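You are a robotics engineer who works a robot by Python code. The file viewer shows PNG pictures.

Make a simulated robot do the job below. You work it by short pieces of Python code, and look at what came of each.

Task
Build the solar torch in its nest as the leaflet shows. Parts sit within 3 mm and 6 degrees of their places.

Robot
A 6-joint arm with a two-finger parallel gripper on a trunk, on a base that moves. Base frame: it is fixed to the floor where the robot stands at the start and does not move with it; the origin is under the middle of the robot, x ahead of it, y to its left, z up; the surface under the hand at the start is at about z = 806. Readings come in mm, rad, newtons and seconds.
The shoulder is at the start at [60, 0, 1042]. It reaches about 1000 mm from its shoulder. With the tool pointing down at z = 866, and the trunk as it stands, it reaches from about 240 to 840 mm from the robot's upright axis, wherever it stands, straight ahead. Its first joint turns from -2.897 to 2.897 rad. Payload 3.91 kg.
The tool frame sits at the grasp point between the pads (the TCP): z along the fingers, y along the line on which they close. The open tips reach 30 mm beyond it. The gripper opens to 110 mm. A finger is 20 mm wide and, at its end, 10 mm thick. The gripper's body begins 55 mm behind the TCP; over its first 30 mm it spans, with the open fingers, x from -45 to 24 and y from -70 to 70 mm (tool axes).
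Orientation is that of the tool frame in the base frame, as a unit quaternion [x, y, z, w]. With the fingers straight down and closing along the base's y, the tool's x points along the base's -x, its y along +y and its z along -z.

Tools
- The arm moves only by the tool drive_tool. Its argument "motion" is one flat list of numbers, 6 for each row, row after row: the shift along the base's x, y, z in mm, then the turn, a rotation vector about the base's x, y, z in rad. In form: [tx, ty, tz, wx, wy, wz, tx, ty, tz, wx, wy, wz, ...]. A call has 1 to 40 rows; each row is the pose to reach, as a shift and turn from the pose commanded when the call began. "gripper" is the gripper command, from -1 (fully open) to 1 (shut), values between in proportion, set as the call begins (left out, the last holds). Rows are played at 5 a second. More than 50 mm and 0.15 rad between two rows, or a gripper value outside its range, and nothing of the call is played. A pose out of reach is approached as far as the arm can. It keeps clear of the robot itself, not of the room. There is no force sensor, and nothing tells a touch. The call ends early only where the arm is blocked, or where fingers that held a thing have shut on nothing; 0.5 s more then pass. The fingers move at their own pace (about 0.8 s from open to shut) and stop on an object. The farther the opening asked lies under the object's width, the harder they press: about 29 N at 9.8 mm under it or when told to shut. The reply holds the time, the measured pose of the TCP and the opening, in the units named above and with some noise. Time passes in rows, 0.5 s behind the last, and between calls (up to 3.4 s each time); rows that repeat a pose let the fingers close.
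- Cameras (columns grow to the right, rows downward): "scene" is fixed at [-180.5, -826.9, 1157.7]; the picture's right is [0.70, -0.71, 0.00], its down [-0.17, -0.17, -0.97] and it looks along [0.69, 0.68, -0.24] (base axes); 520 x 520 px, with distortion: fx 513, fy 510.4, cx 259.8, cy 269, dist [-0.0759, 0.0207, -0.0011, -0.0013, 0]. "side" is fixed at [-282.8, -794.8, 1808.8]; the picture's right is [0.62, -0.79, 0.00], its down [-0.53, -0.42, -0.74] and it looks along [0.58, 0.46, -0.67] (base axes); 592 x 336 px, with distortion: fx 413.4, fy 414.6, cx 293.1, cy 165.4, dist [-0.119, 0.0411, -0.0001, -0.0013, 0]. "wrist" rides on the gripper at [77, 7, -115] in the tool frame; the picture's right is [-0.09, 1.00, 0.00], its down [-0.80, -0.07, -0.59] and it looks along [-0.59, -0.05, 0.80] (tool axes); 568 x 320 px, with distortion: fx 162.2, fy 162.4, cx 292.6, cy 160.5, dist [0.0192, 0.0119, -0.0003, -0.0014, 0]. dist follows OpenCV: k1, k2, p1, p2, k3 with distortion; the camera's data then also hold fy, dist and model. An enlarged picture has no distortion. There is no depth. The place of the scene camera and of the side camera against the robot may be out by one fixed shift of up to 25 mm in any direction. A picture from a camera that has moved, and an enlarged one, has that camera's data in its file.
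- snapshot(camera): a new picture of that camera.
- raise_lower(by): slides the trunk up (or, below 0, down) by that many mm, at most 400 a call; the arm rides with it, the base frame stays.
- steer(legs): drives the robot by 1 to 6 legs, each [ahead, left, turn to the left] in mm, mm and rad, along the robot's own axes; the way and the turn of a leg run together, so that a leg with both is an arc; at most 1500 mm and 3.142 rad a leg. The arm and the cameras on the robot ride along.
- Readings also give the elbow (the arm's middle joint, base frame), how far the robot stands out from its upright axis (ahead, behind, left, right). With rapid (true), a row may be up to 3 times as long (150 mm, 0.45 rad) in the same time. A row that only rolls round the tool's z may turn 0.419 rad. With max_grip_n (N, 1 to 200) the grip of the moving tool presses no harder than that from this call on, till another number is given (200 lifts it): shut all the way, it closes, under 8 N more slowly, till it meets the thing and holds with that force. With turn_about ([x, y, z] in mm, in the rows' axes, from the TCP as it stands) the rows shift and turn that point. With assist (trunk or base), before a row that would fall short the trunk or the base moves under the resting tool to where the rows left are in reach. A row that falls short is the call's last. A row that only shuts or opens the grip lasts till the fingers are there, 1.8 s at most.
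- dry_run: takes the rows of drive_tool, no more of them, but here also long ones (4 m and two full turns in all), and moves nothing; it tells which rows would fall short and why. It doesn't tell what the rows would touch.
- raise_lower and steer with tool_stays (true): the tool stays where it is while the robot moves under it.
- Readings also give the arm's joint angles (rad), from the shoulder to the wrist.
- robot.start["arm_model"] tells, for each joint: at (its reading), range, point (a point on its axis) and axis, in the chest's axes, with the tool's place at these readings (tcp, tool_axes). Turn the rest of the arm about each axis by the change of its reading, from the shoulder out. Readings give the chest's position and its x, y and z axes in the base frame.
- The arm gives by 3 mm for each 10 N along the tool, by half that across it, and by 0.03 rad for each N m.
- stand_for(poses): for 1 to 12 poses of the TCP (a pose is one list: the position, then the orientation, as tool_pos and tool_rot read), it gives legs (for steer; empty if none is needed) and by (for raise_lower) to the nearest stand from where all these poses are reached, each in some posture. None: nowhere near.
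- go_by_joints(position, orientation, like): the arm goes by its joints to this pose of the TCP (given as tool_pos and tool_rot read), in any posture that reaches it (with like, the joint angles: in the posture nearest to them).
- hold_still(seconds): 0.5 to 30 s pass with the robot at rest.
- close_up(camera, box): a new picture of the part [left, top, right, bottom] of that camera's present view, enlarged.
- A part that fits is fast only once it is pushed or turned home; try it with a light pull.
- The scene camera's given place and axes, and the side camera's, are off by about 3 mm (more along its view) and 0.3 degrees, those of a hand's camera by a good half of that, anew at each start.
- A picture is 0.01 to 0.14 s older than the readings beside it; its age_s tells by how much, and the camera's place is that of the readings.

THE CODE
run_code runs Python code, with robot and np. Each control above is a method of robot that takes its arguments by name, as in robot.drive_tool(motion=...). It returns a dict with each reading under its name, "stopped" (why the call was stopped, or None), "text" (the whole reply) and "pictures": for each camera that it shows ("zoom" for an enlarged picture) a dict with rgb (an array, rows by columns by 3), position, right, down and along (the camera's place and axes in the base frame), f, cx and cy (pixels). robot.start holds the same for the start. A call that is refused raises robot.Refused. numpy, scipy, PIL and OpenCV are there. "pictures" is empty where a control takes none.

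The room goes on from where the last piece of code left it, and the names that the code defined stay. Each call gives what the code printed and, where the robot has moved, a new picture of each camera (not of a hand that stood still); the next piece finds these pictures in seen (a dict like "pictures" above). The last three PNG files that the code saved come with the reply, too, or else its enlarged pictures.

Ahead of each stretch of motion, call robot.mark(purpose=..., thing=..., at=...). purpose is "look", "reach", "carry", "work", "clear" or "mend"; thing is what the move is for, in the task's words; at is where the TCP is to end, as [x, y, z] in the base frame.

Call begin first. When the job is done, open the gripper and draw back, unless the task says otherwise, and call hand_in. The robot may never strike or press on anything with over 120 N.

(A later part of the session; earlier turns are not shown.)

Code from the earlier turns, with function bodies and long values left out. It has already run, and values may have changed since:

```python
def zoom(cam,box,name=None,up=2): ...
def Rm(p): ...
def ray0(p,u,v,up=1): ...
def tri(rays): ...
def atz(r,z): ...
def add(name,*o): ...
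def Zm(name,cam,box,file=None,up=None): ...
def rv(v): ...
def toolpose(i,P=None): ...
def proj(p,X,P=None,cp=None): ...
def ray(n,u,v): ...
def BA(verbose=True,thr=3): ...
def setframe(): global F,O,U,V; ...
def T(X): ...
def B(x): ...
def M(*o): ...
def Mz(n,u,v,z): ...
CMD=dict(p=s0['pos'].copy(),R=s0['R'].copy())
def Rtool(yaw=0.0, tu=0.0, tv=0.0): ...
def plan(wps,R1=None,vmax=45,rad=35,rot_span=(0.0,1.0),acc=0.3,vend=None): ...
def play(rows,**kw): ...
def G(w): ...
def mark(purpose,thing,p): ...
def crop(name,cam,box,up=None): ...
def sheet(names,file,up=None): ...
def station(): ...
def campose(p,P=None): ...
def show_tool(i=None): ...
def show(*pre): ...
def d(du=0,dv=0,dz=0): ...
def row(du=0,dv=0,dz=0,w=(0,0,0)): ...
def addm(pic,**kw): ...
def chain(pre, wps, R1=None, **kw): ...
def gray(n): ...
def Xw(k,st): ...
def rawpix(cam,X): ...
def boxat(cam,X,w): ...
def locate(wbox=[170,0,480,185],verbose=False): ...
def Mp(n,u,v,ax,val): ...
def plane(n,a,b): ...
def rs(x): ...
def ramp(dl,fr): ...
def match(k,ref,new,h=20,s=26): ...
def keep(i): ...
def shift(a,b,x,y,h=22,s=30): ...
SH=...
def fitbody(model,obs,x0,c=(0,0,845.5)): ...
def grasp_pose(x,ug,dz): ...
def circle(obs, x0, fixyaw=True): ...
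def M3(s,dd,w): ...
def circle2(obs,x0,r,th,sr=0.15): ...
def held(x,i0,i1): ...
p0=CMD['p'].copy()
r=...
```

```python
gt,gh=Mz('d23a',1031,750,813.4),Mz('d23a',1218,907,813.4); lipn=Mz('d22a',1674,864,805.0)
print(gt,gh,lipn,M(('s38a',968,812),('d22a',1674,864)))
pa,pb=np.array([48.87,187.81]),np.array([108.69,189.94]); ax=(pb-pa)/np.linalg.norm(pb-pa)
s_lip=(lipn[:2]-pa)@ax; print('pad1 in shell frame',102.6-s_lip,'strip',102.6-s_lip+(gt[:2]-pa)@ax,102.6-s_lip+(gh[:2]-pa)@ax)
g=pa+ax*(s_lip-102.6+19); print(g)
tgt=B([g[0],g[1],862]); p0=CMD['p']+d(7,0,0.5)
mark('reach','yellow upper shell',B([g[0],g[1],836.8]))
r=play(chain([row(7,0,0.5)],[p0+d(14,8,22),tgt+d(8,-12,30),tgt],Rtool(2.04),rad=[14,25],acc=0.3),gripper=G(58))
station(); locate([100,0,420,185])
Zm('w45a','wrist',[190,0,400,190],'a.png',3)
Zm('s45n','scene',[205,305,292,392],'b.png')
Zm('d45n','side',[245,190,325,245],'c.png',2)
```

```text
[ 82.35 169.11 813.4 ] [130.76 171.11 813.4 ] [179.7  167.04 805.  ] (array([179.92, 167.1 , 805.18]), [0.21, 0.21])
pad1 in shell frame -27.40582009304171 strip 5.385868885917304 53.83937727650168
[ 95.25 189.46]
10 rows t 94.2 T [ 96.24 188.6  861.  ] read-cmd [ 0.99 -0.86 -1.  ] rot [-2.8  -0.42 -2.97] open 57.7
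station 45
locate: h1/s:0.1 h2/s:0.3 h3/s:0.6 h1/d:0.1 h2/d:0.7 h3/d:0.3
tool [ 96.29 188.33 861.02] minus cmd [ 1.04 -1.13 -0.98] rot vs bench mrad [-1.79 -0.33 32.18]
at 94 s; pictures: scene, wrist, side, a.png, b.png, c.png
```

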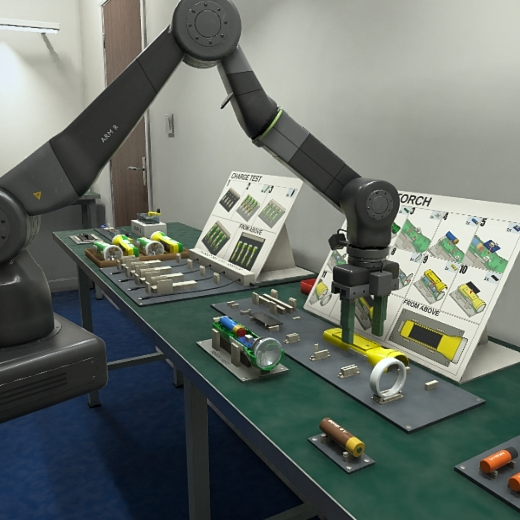

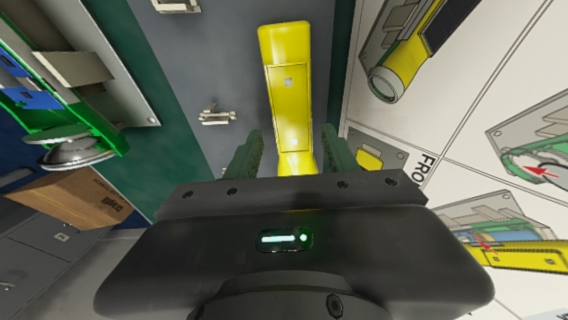

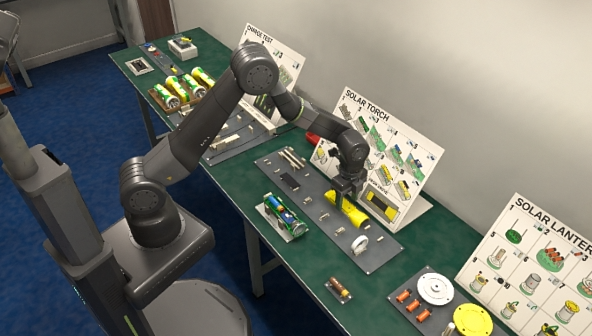

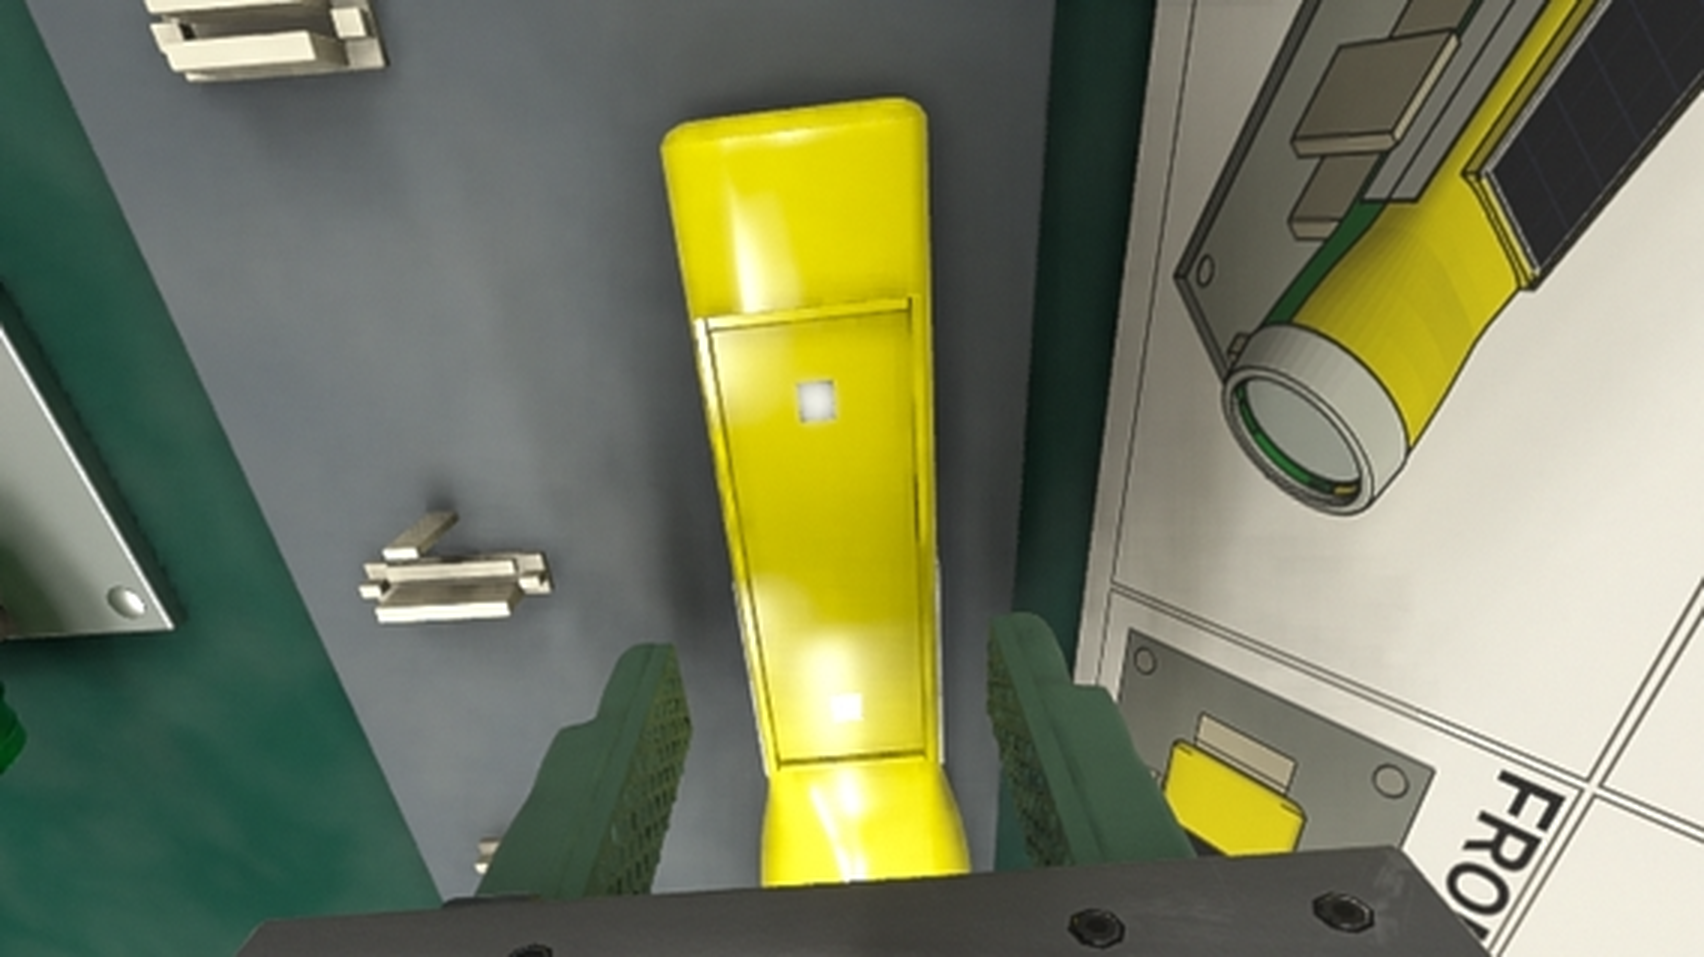

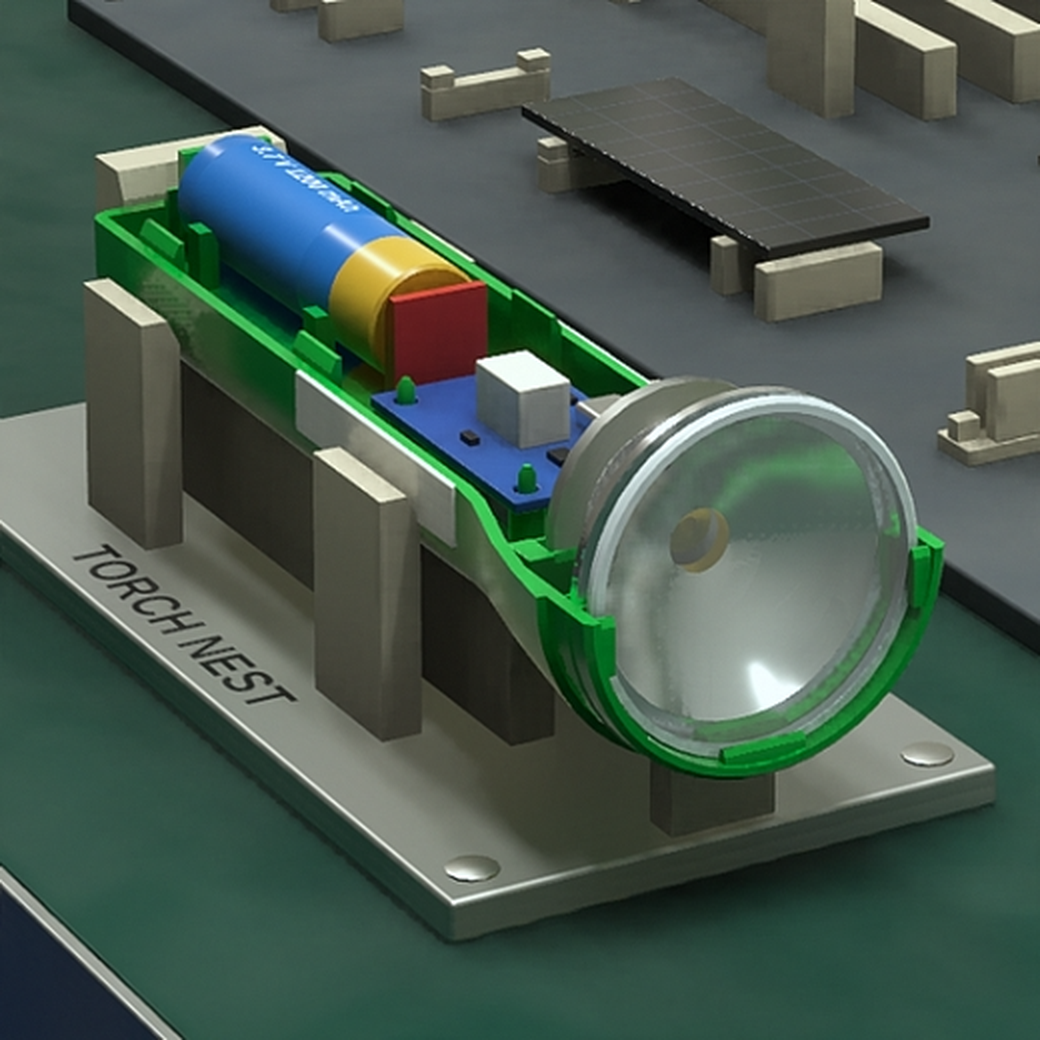

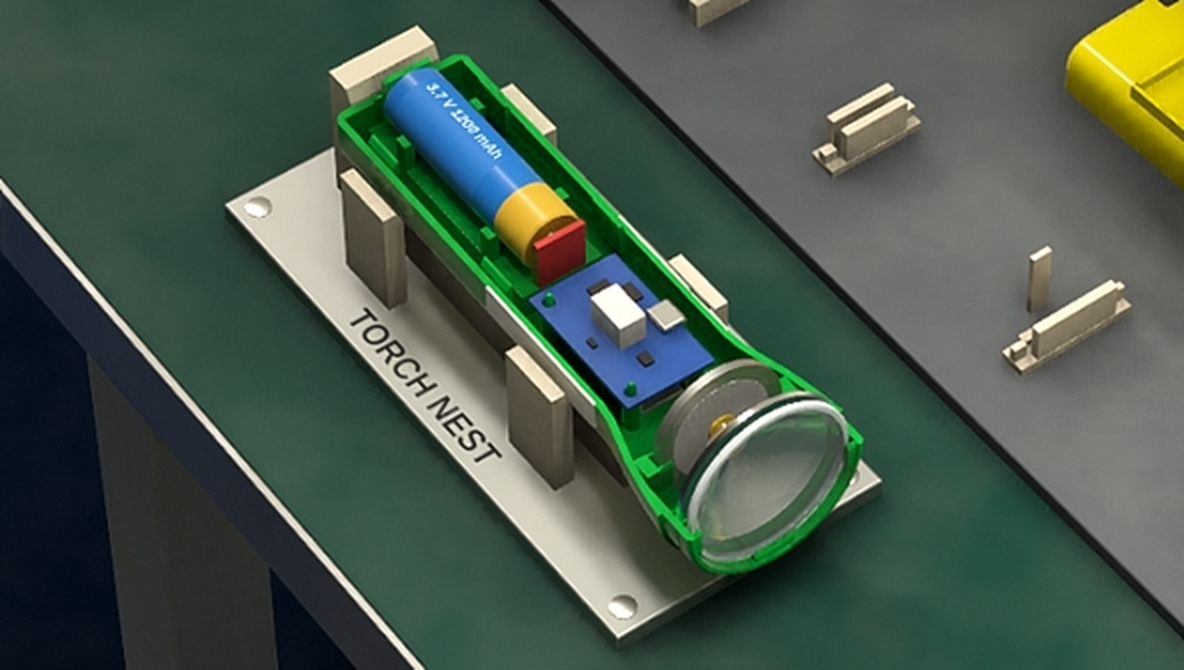

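```python
Zm('w45b','wrist',[100,0,520,320],'a.png',up=2)
Zm('s45w','scene',[150,220,400,470],'b.png',up=2)
Zm('d45w','side',[190,130,420,270],'c.png',up=2)
```

```text
at 94 s; pictures: a.png, b.png, c.png
```

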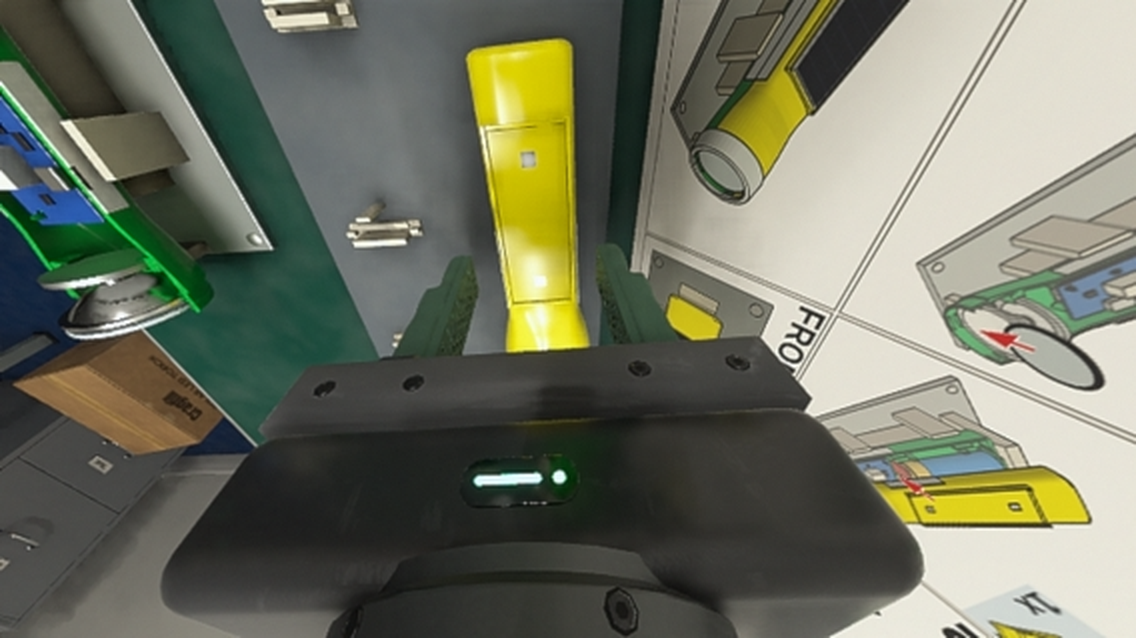

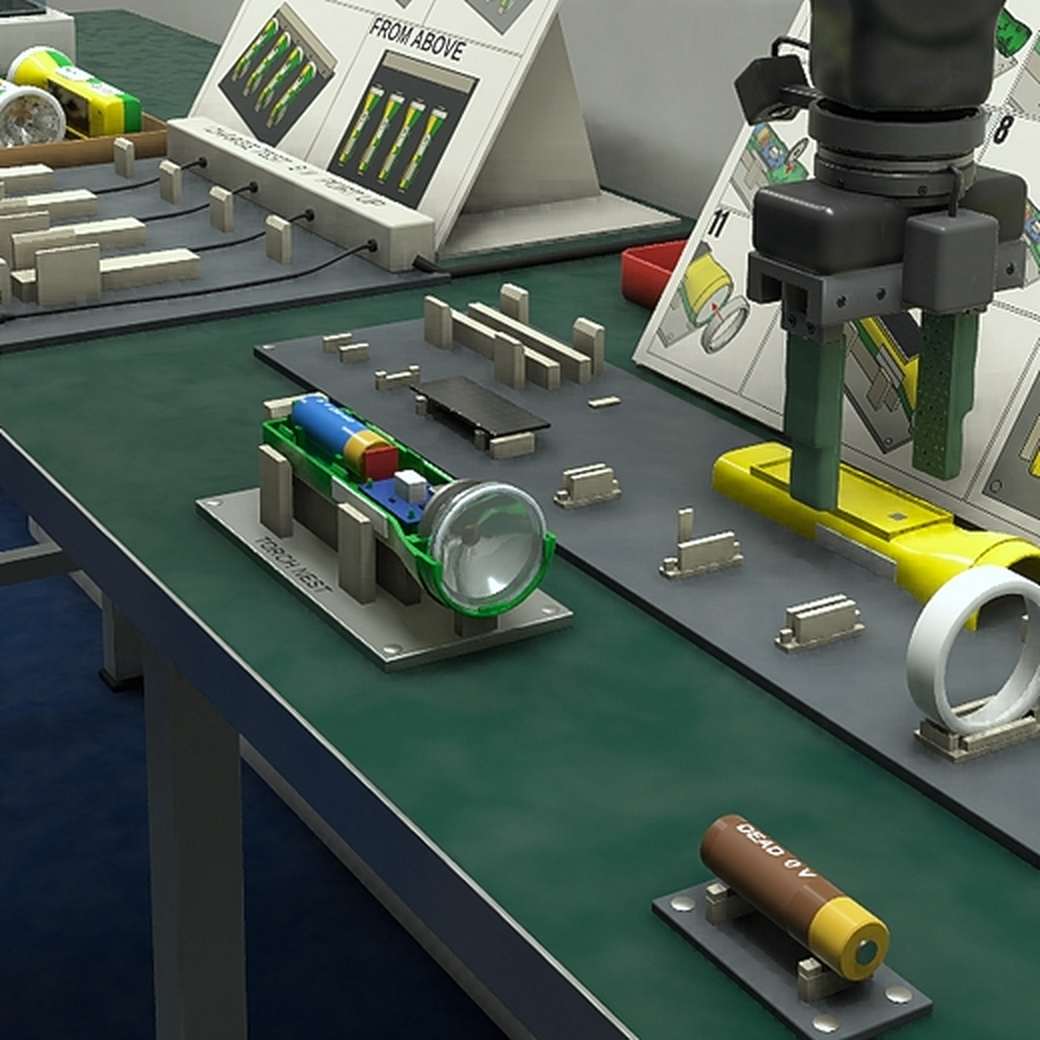

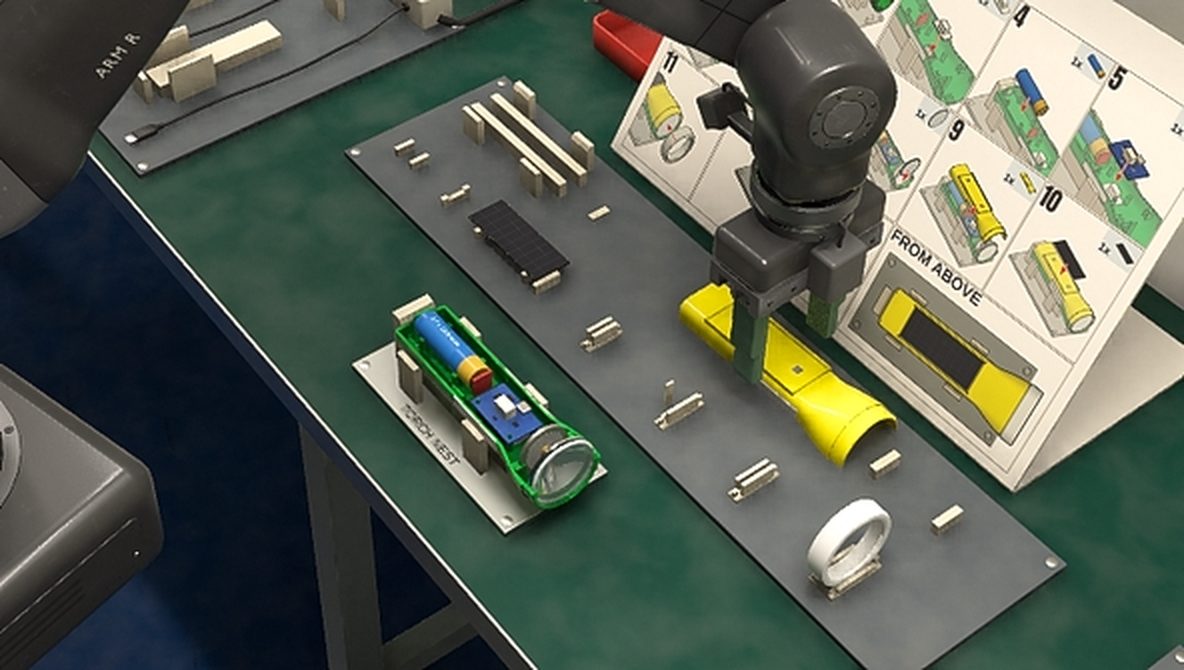

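```python
tgt=B([94.7,190.1,837.2])
mark('reach','yellow upper shell',tgt)
r=play(plan([tgt],vmax=18))
station(); locate()
Zm('w46a','wrist',[170,0,400,190],'a.png',up=3)
Zm('s46a','scene',[305,300,415,400],'b.png',up=2)
```

```text
4 rows t 95.3 T [ 93.72 191.03 837.4 ] read-cmd [-0.98  0.93  0.2 ] rot [-2.8  -0.42 -2.97] open 57.7
station 46
locate: h1/s:0.2 h2/s:0.1 h3/s:0.3 h1/d:0.2 h2/d:0.3 h3/d:0.2
tool [ 94.21 191.07 837.68] minus cmd [-0.49  0.97  0.48] rot vs bench mrad [-1.69 -0.14 32.03]
at 95 s; pictures: scene, wrist, side, a.png, b.png
```

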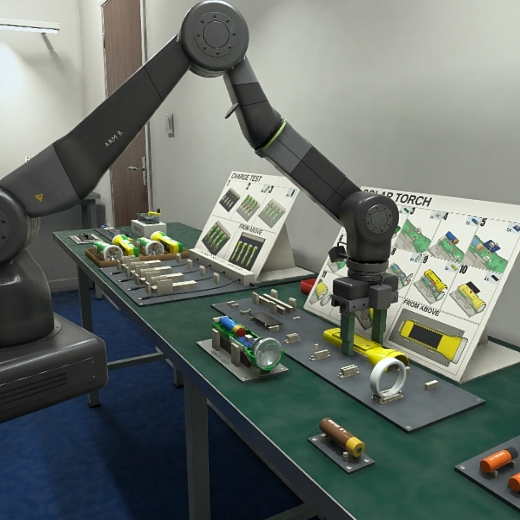

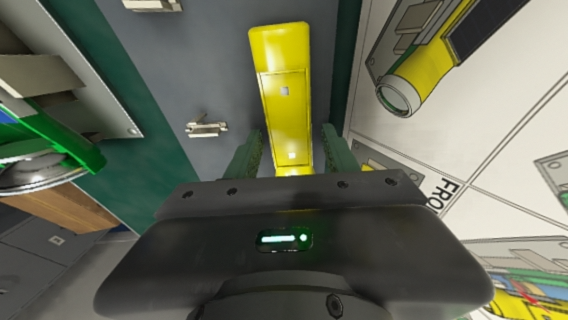

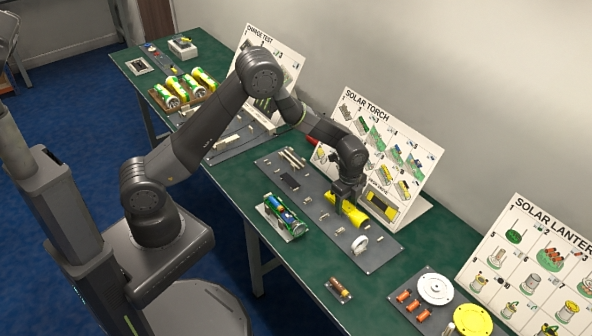

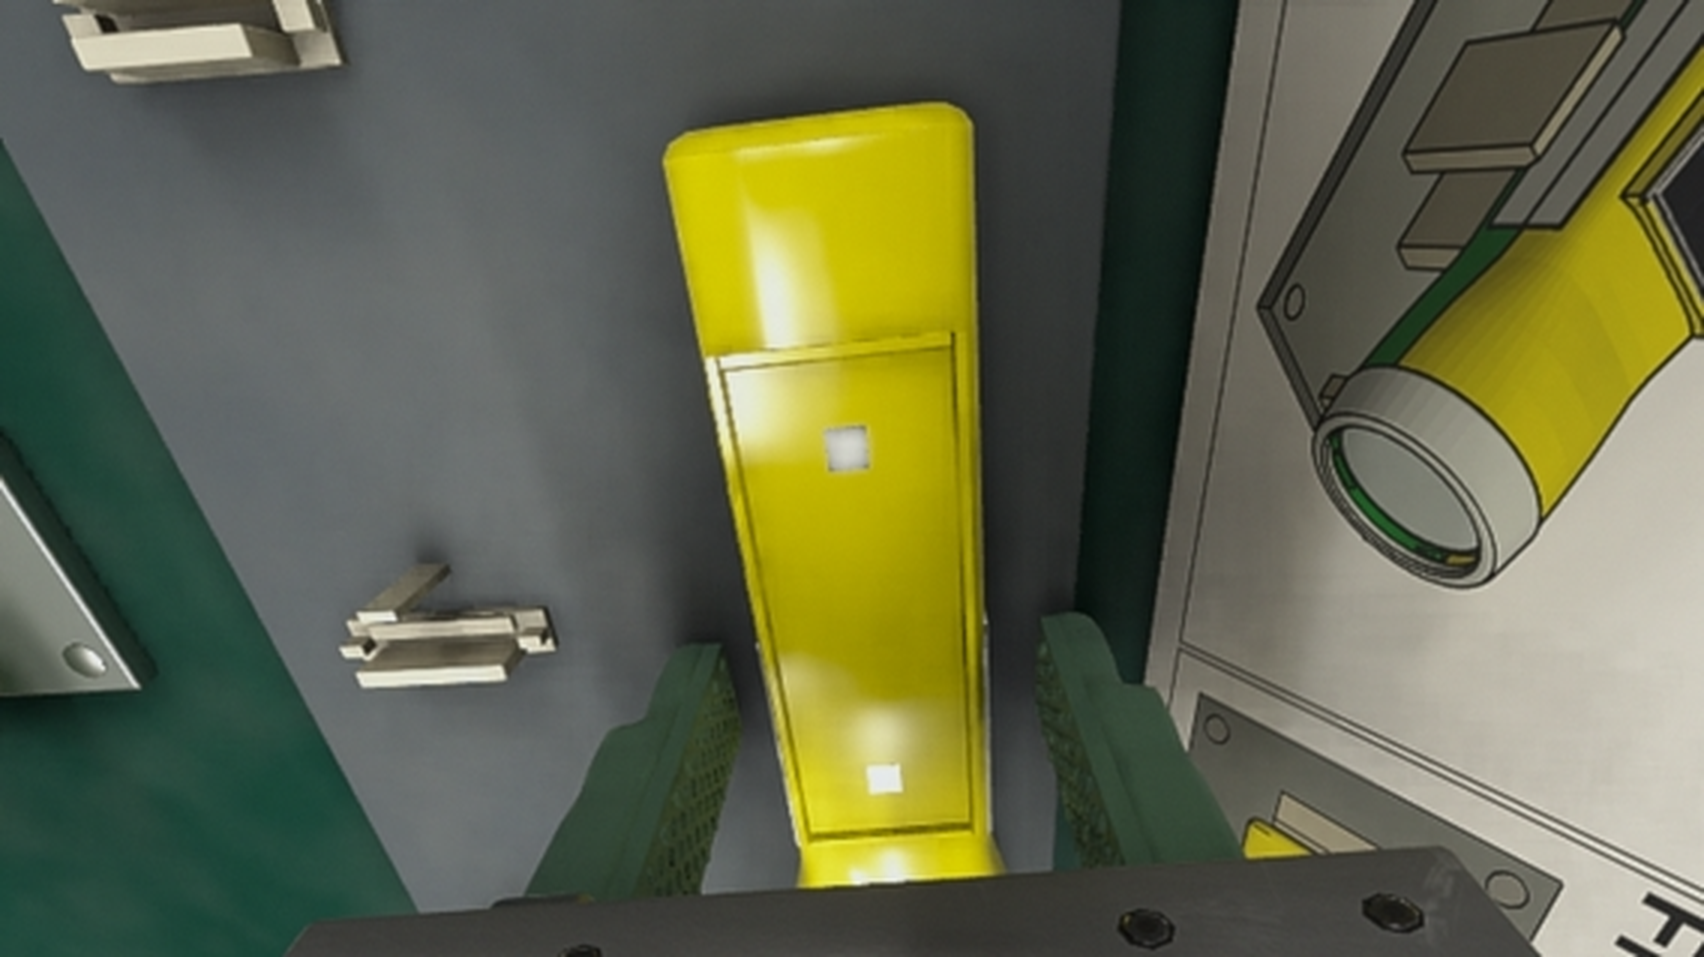

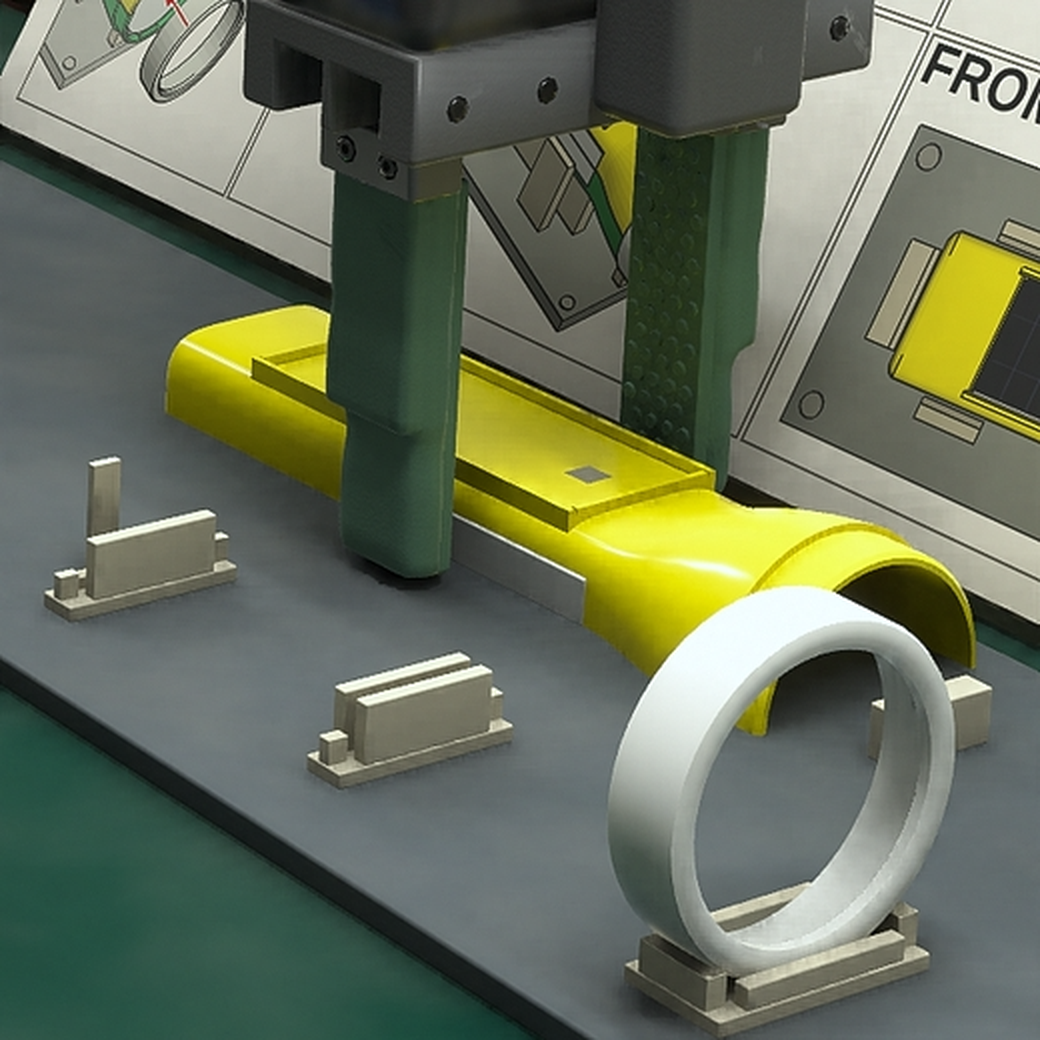

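```python
r=play([row(0.3,-1.3,-0.8)]*3,gripper=G(30))
station(); locate()
Zm('w47a','wrist',[170,0,400,190],'a.png',up=3)
Zm('s47a','scene',[305,300,415,400],'b.png',up=2)
Zm('d47a','side',[300,172,400,235],'c.png',up=2)
```

```text
3 rows t 96.0 T [ 95.37 189.51 835.9 ] read-cmd [ 0.37  0.71 -0.5 ] rot [-2.8  -0.42 -0.16] open 39.5
station 47
locate: h1/s:0.2 h2/s:0.2 h3/s:0.3 h1/d:0.1 h2/d:0.6 h3/d:0.2
tool [ 94.94 189.3  836.24] minus cmd [-0.06  0.5  -0.16] rot vs bench mrad [-1.72 -0.66 35.85]
at 96 s; pictures: scene, wrist, side, a.png, b.png, c.png
```

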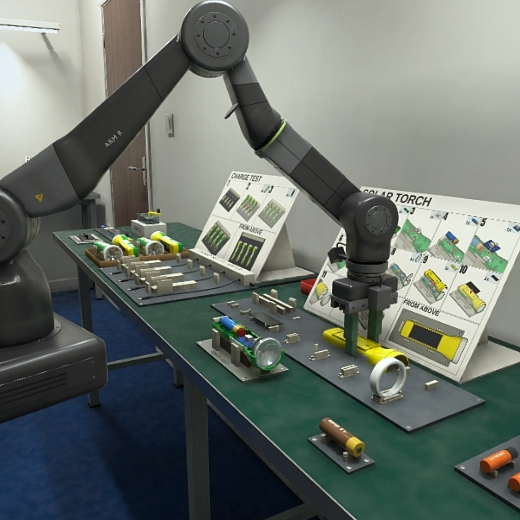

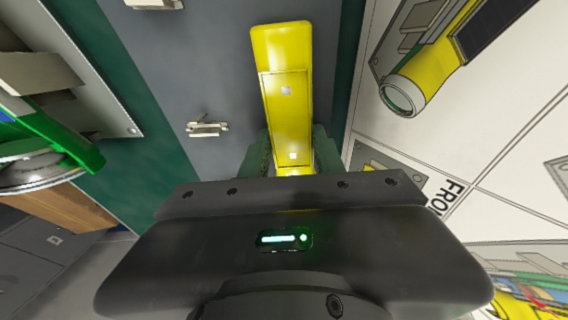

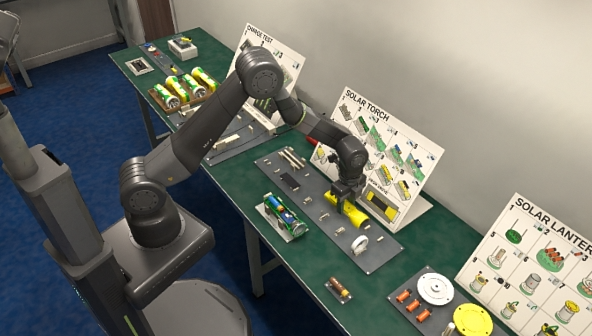

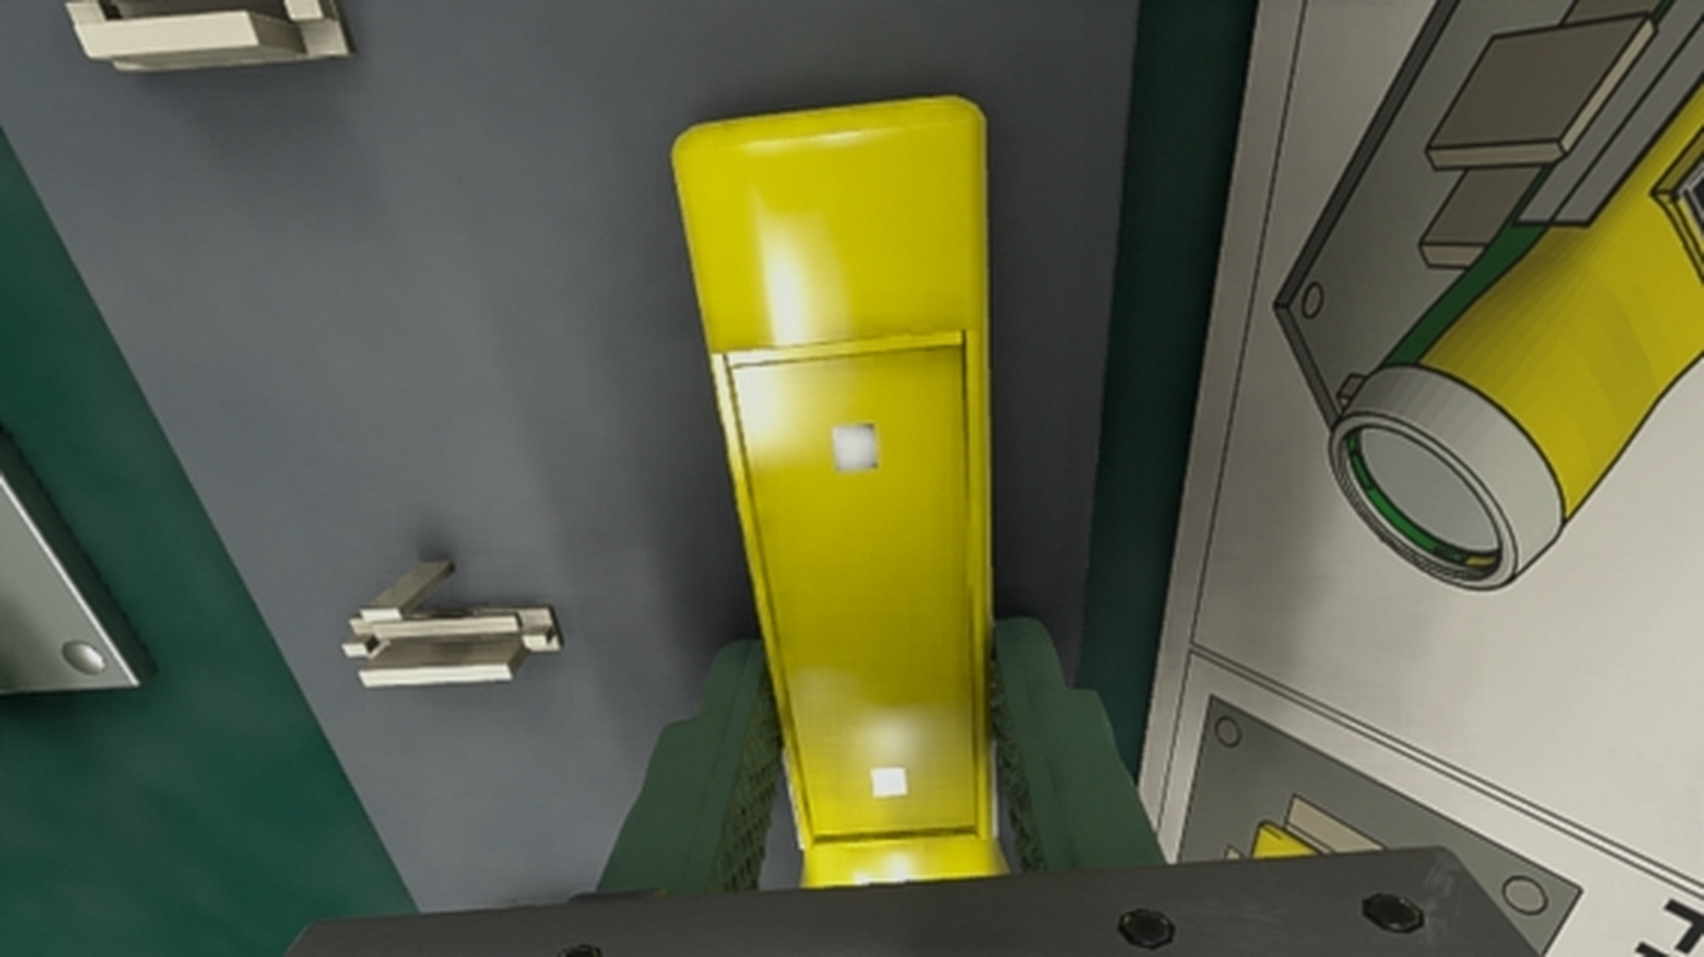

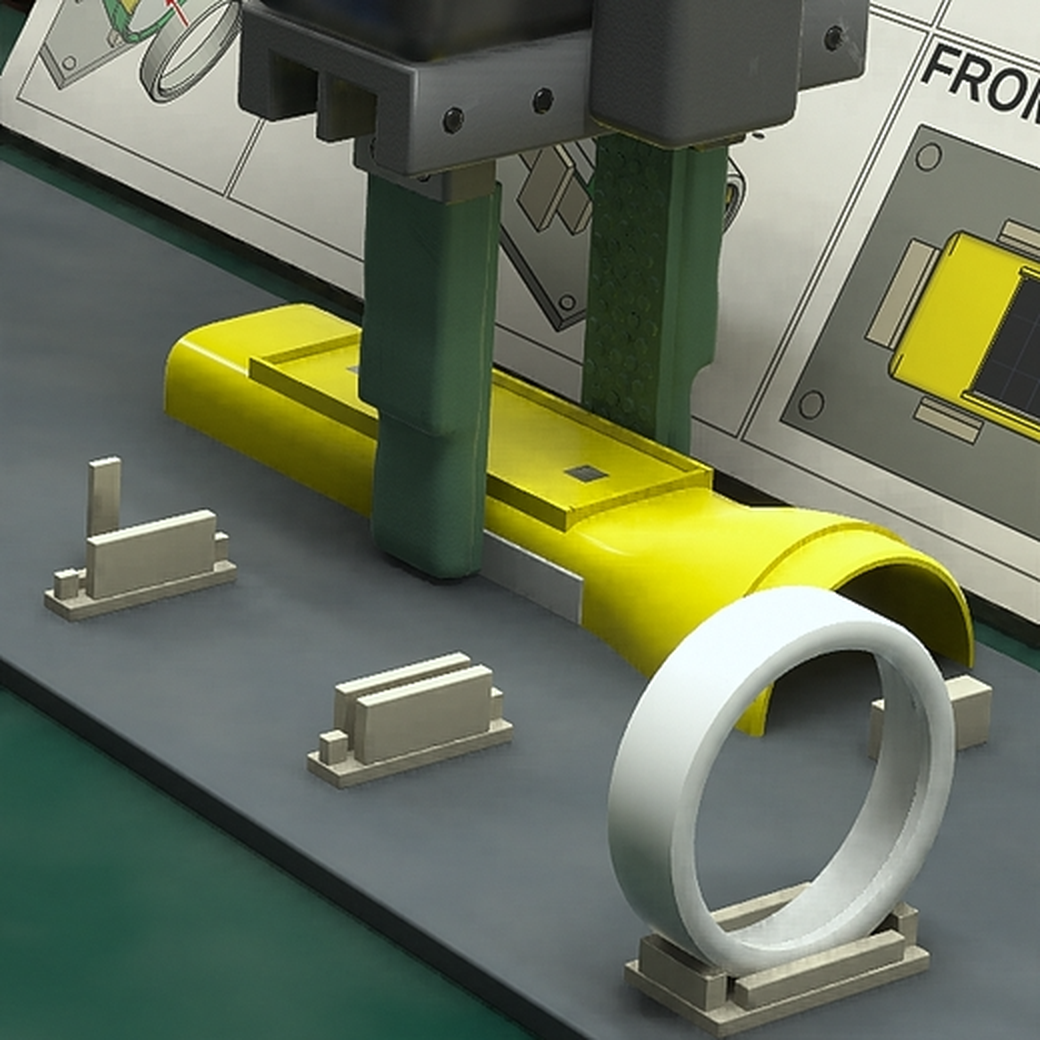

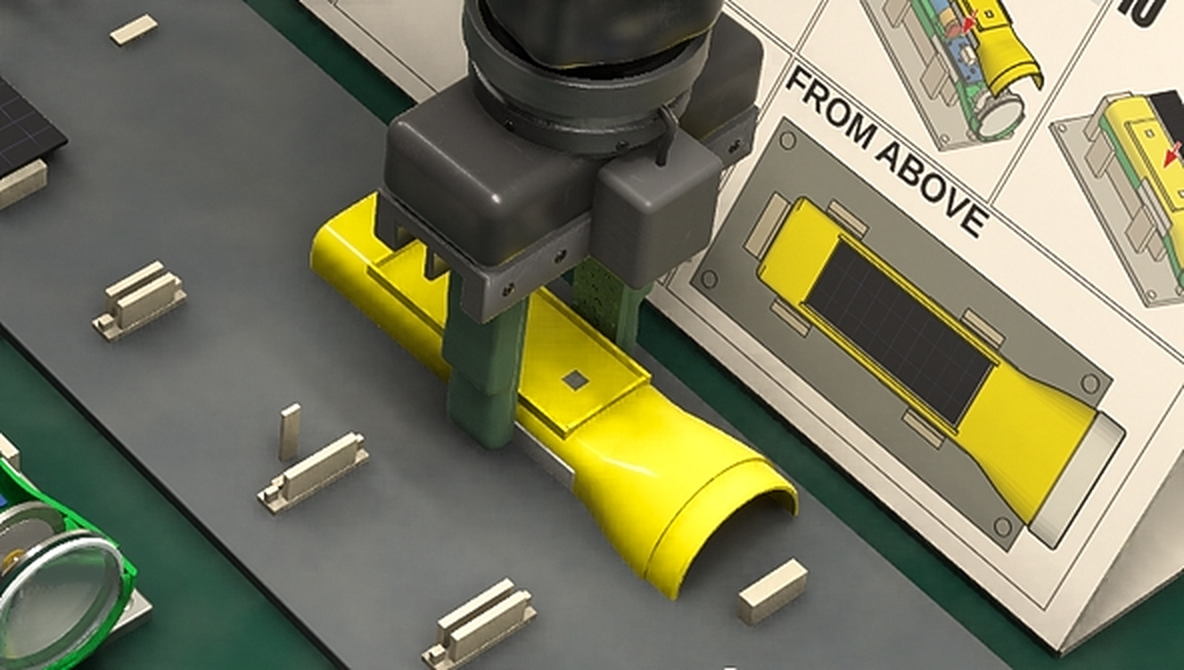

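```python
Y47={}
Y47['pad2']=M(('w47a',888,781),('s47a',585,473),('d47a',574,379))
Y47['ctn']=M(('w47a',710,354),('s47a',249,361),('d47a',368,267))
Y47['chn']=M(('s47a',566,512),('d47a',565,431))
Y47['chf']=M(('s47a',711,468),('d47a',651,376))
Y47['lipn']=M(('s47a',762,737),('d47a',675,598))
Y47['lipf']=M(('s47a',973,666),('d47a',799,514))
Y47['strip']=M(('s47a',582,579),('d47a',575,471))
for k in Y47: print(k,Y47[k])
print('pad1',Mz('w47a',855,446,822.1),'pad2',Mz('w47a',888,781,822.1))
for uv in [(710,354),(978,329),(724,364),(965,343),(813,838),(979,831)]: print(uv,Mz('w47a',*uv,824.5))
Zm('s47n','scene',[205,305,292,392],'a.png',up=2)
Zm('d47n','side',[235,188,335,245],'b.png',up=2)
for nm,xy in dict(pin1=(406,377),pin2=(527,464),lip=(943,545)).items(): print(nm,shift('s45n','s47n',*xy))
```

```text
pad2 (array([108.7 , 189.3 , 822.25]), [0.03, 0.12, 0.11])
ctn (array([ 35.94, 168.85, 823.02]), [0.31, 0.17, 0.39])
chn (array([123.13, 172.21, 823.47]), [0.03, 0.03])
chf (array([123.  , 206.85, 824.79]), [0.22, 0.22])
lipn (array([179.4 , 167.01, 804.66]), [0.15, 0.15])
lipf (array([178.38, 217.72, 805.7 ]), [0.32, 0.32])
strip (array([130.96, 169.97, 814.12]), [0.23, 0.23])
pad1 [ 48.79 187.6  822.1 ] pad2 [108.82 189.27 822.1 ]
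(710, 354) [ 35.46 169.   824.5 ]
(978, 329) [ 34.38 205.22 824.5 ]
(724, 364) [ 36.76 170.69 824.5 ]
(965, 343) [ 35.94 203.49 824.5 ]
(813, 838) [119.95 174.01 824.5 ]
(979, 831) [119.87 206.37 824.5 ]
pin1 (0, 0, 1.0)
pin2 (0, 0, 1.0)
lip (0, 0, 1.0)
at 96 s; pictures: a.png, b.png
```

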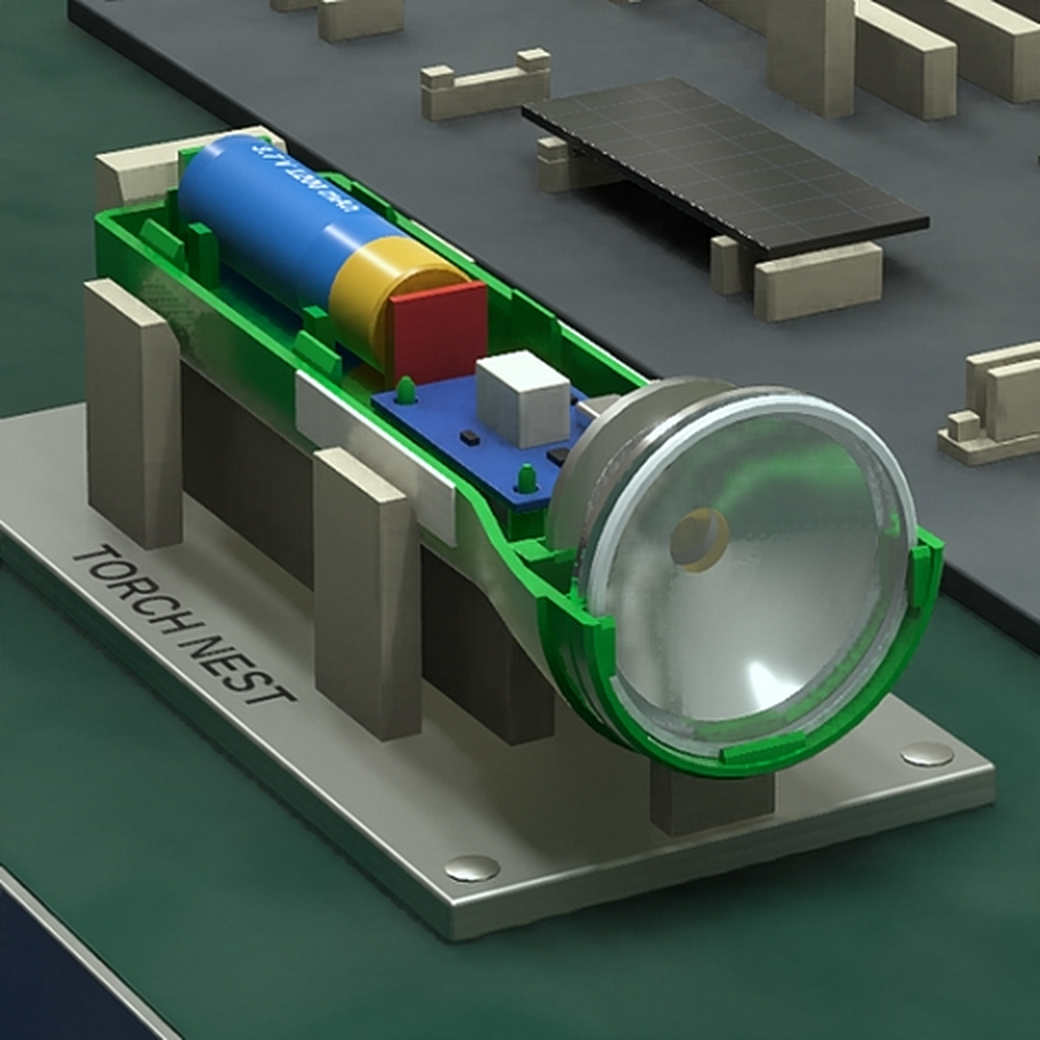

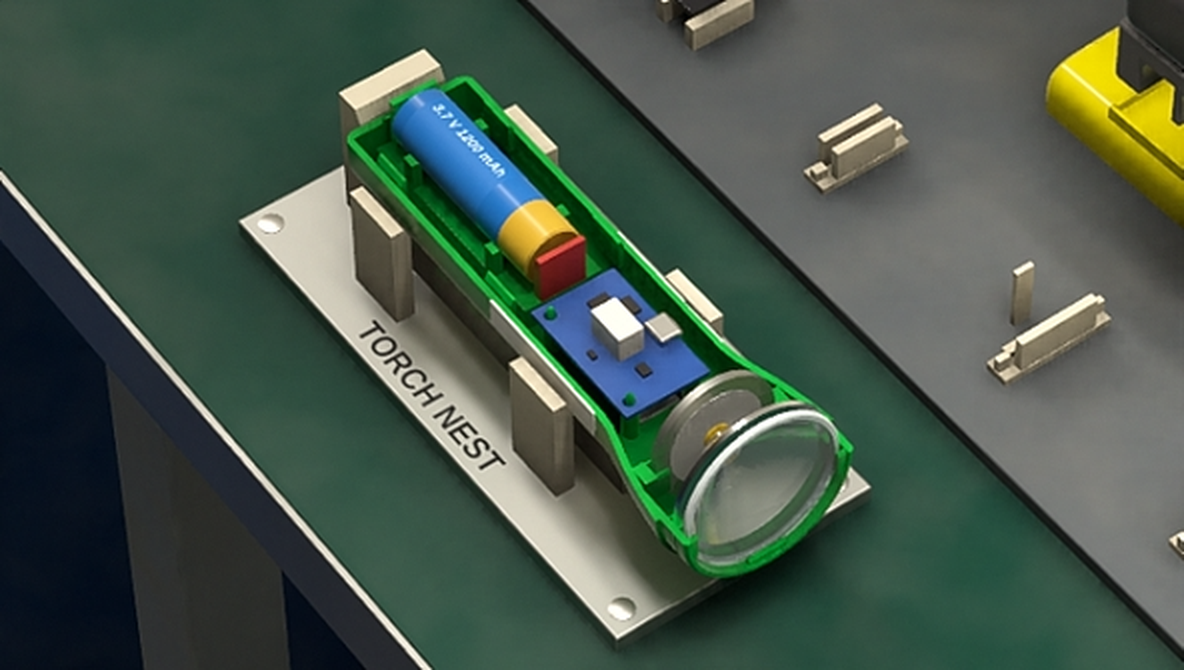

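```python
G47={}
G47['lipn']=M(('s47n',597,624),('d47n',690,544))
G47['lipf']=M(('s47n',943,545),('d47n',854,449))
G47['strf']=M(('s47n',454,485),('d47n',595,420))
G47['strr']=M(('s47n',296,372),('d47n',490,303))
G47['pin1']=M(('s47n',406,377),('d47n',551,308))
G47['pin2']=M(('s47n',527,464),('d47n',629,394))
for k in G47: print(k,G47[k])
xg=fitbody(SH,[('pin1','s45n',406,377),('pin1','d45n',549,293),('pin2','s45n',527,464),('pin2','d45n',631,381),('redf','s45n',486,283),('redn','s47n',395,298),('headf','s45n',943,545),('headf','d45n',863,438),('redf','d47n',586,238),('redn','d47n',541,263)],np.r_[0,0,845.3,0,0,0])
```

```text
lipn (array([102.56, -26.99, 845.14]), [0.02, 0.02])
lipf (array([103.13,  24.6 , 845.27]), [0.2, 0.2])
strf (array([ 56.91, -23.22, 846.59]), [0.13, 0.13])
strr (array([  7.37, -21.69, 845.27]), [0.02, 0.02])
pin1 (array([ 19.17, -10.45, 846.43]), [0.04, 0.04])
pin2 (array([ 55.05, -11.11, 846.47]), [0.1, 0.1])
res [-1.8 -0.  -1.6  0.4  1.  -0.2 -0.1  0.9  5.4 -0.5 -0.5  0.3  0.3  0.1 -1.5 -0.9  1.7  0.1 -1.1 -0. ]
pos [ -0.54  -0.32 845.03] yaw pitch roll [-0.19 -0.   -1.77]
at 96 s; pictures: none, as the robot has not moved
```

```python
tgt=B([19.3,0.0,888])
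mark('carry','yellow upper shell',B([19,0,876.4]))
rows=plan([B([95,188,905]),B([19.3,0,917]),tgt],Rtool(-0.35),vmax=42,rad=[45,22],rot_span=(0.1,0.8))
print(np.round([T(CMD['p']+x[:3]) for x in rows],1))
r=play(rows)
station(); locate()
Zm('w48a','wrist',[170,0,400,190],'a.png',up=3)
Zm('s48n','scene',[205,295,292,382],'b.png',up=2)
Zm('d48n','side',[235,183,335,240],'c.png',up=3)
```

```text
[[ 95.  188.7 848.6]
 [ 94.6 187.4 872.8]
 [ 87.2 168.7 901.6]
 [ 72.5 132.  908.6]
 [ 57.4  94.5 911. ]
 [ 42.2  57.  913.4]
 [ 29.2  24.6 915.4]
 [ 20.6   3.2 908.8]
 [ 19.3  -0.  893.8]
 [ 19.3  -0.  888. ]]
10 rows t 98.5 T [ 18.41   0.73 889.  ] read-cmd [-0.89  0.73  1.  ] rot [-3.17  2.44  0.34] open 39.6
station 48
locate: A/w:1.1 es1/w:0.7 es3/w:23.7 p3a/w:3.4 p3b/w:0.8 pan4/w:0.8 h1/s:1.0 h2/s:0.9 h3/s:0.4 h1/d:0.9 h2/d:1.7 h3/d:1.6
tool [ 18.37  -0.55 887.97] minus cmd [-0.93 -0.55 -0.03] rot vs bench mrad [-0.07  3.41 -6.97]
at 98 s; pictures: scene, wrist, side, a.png, b.png, c.png
```

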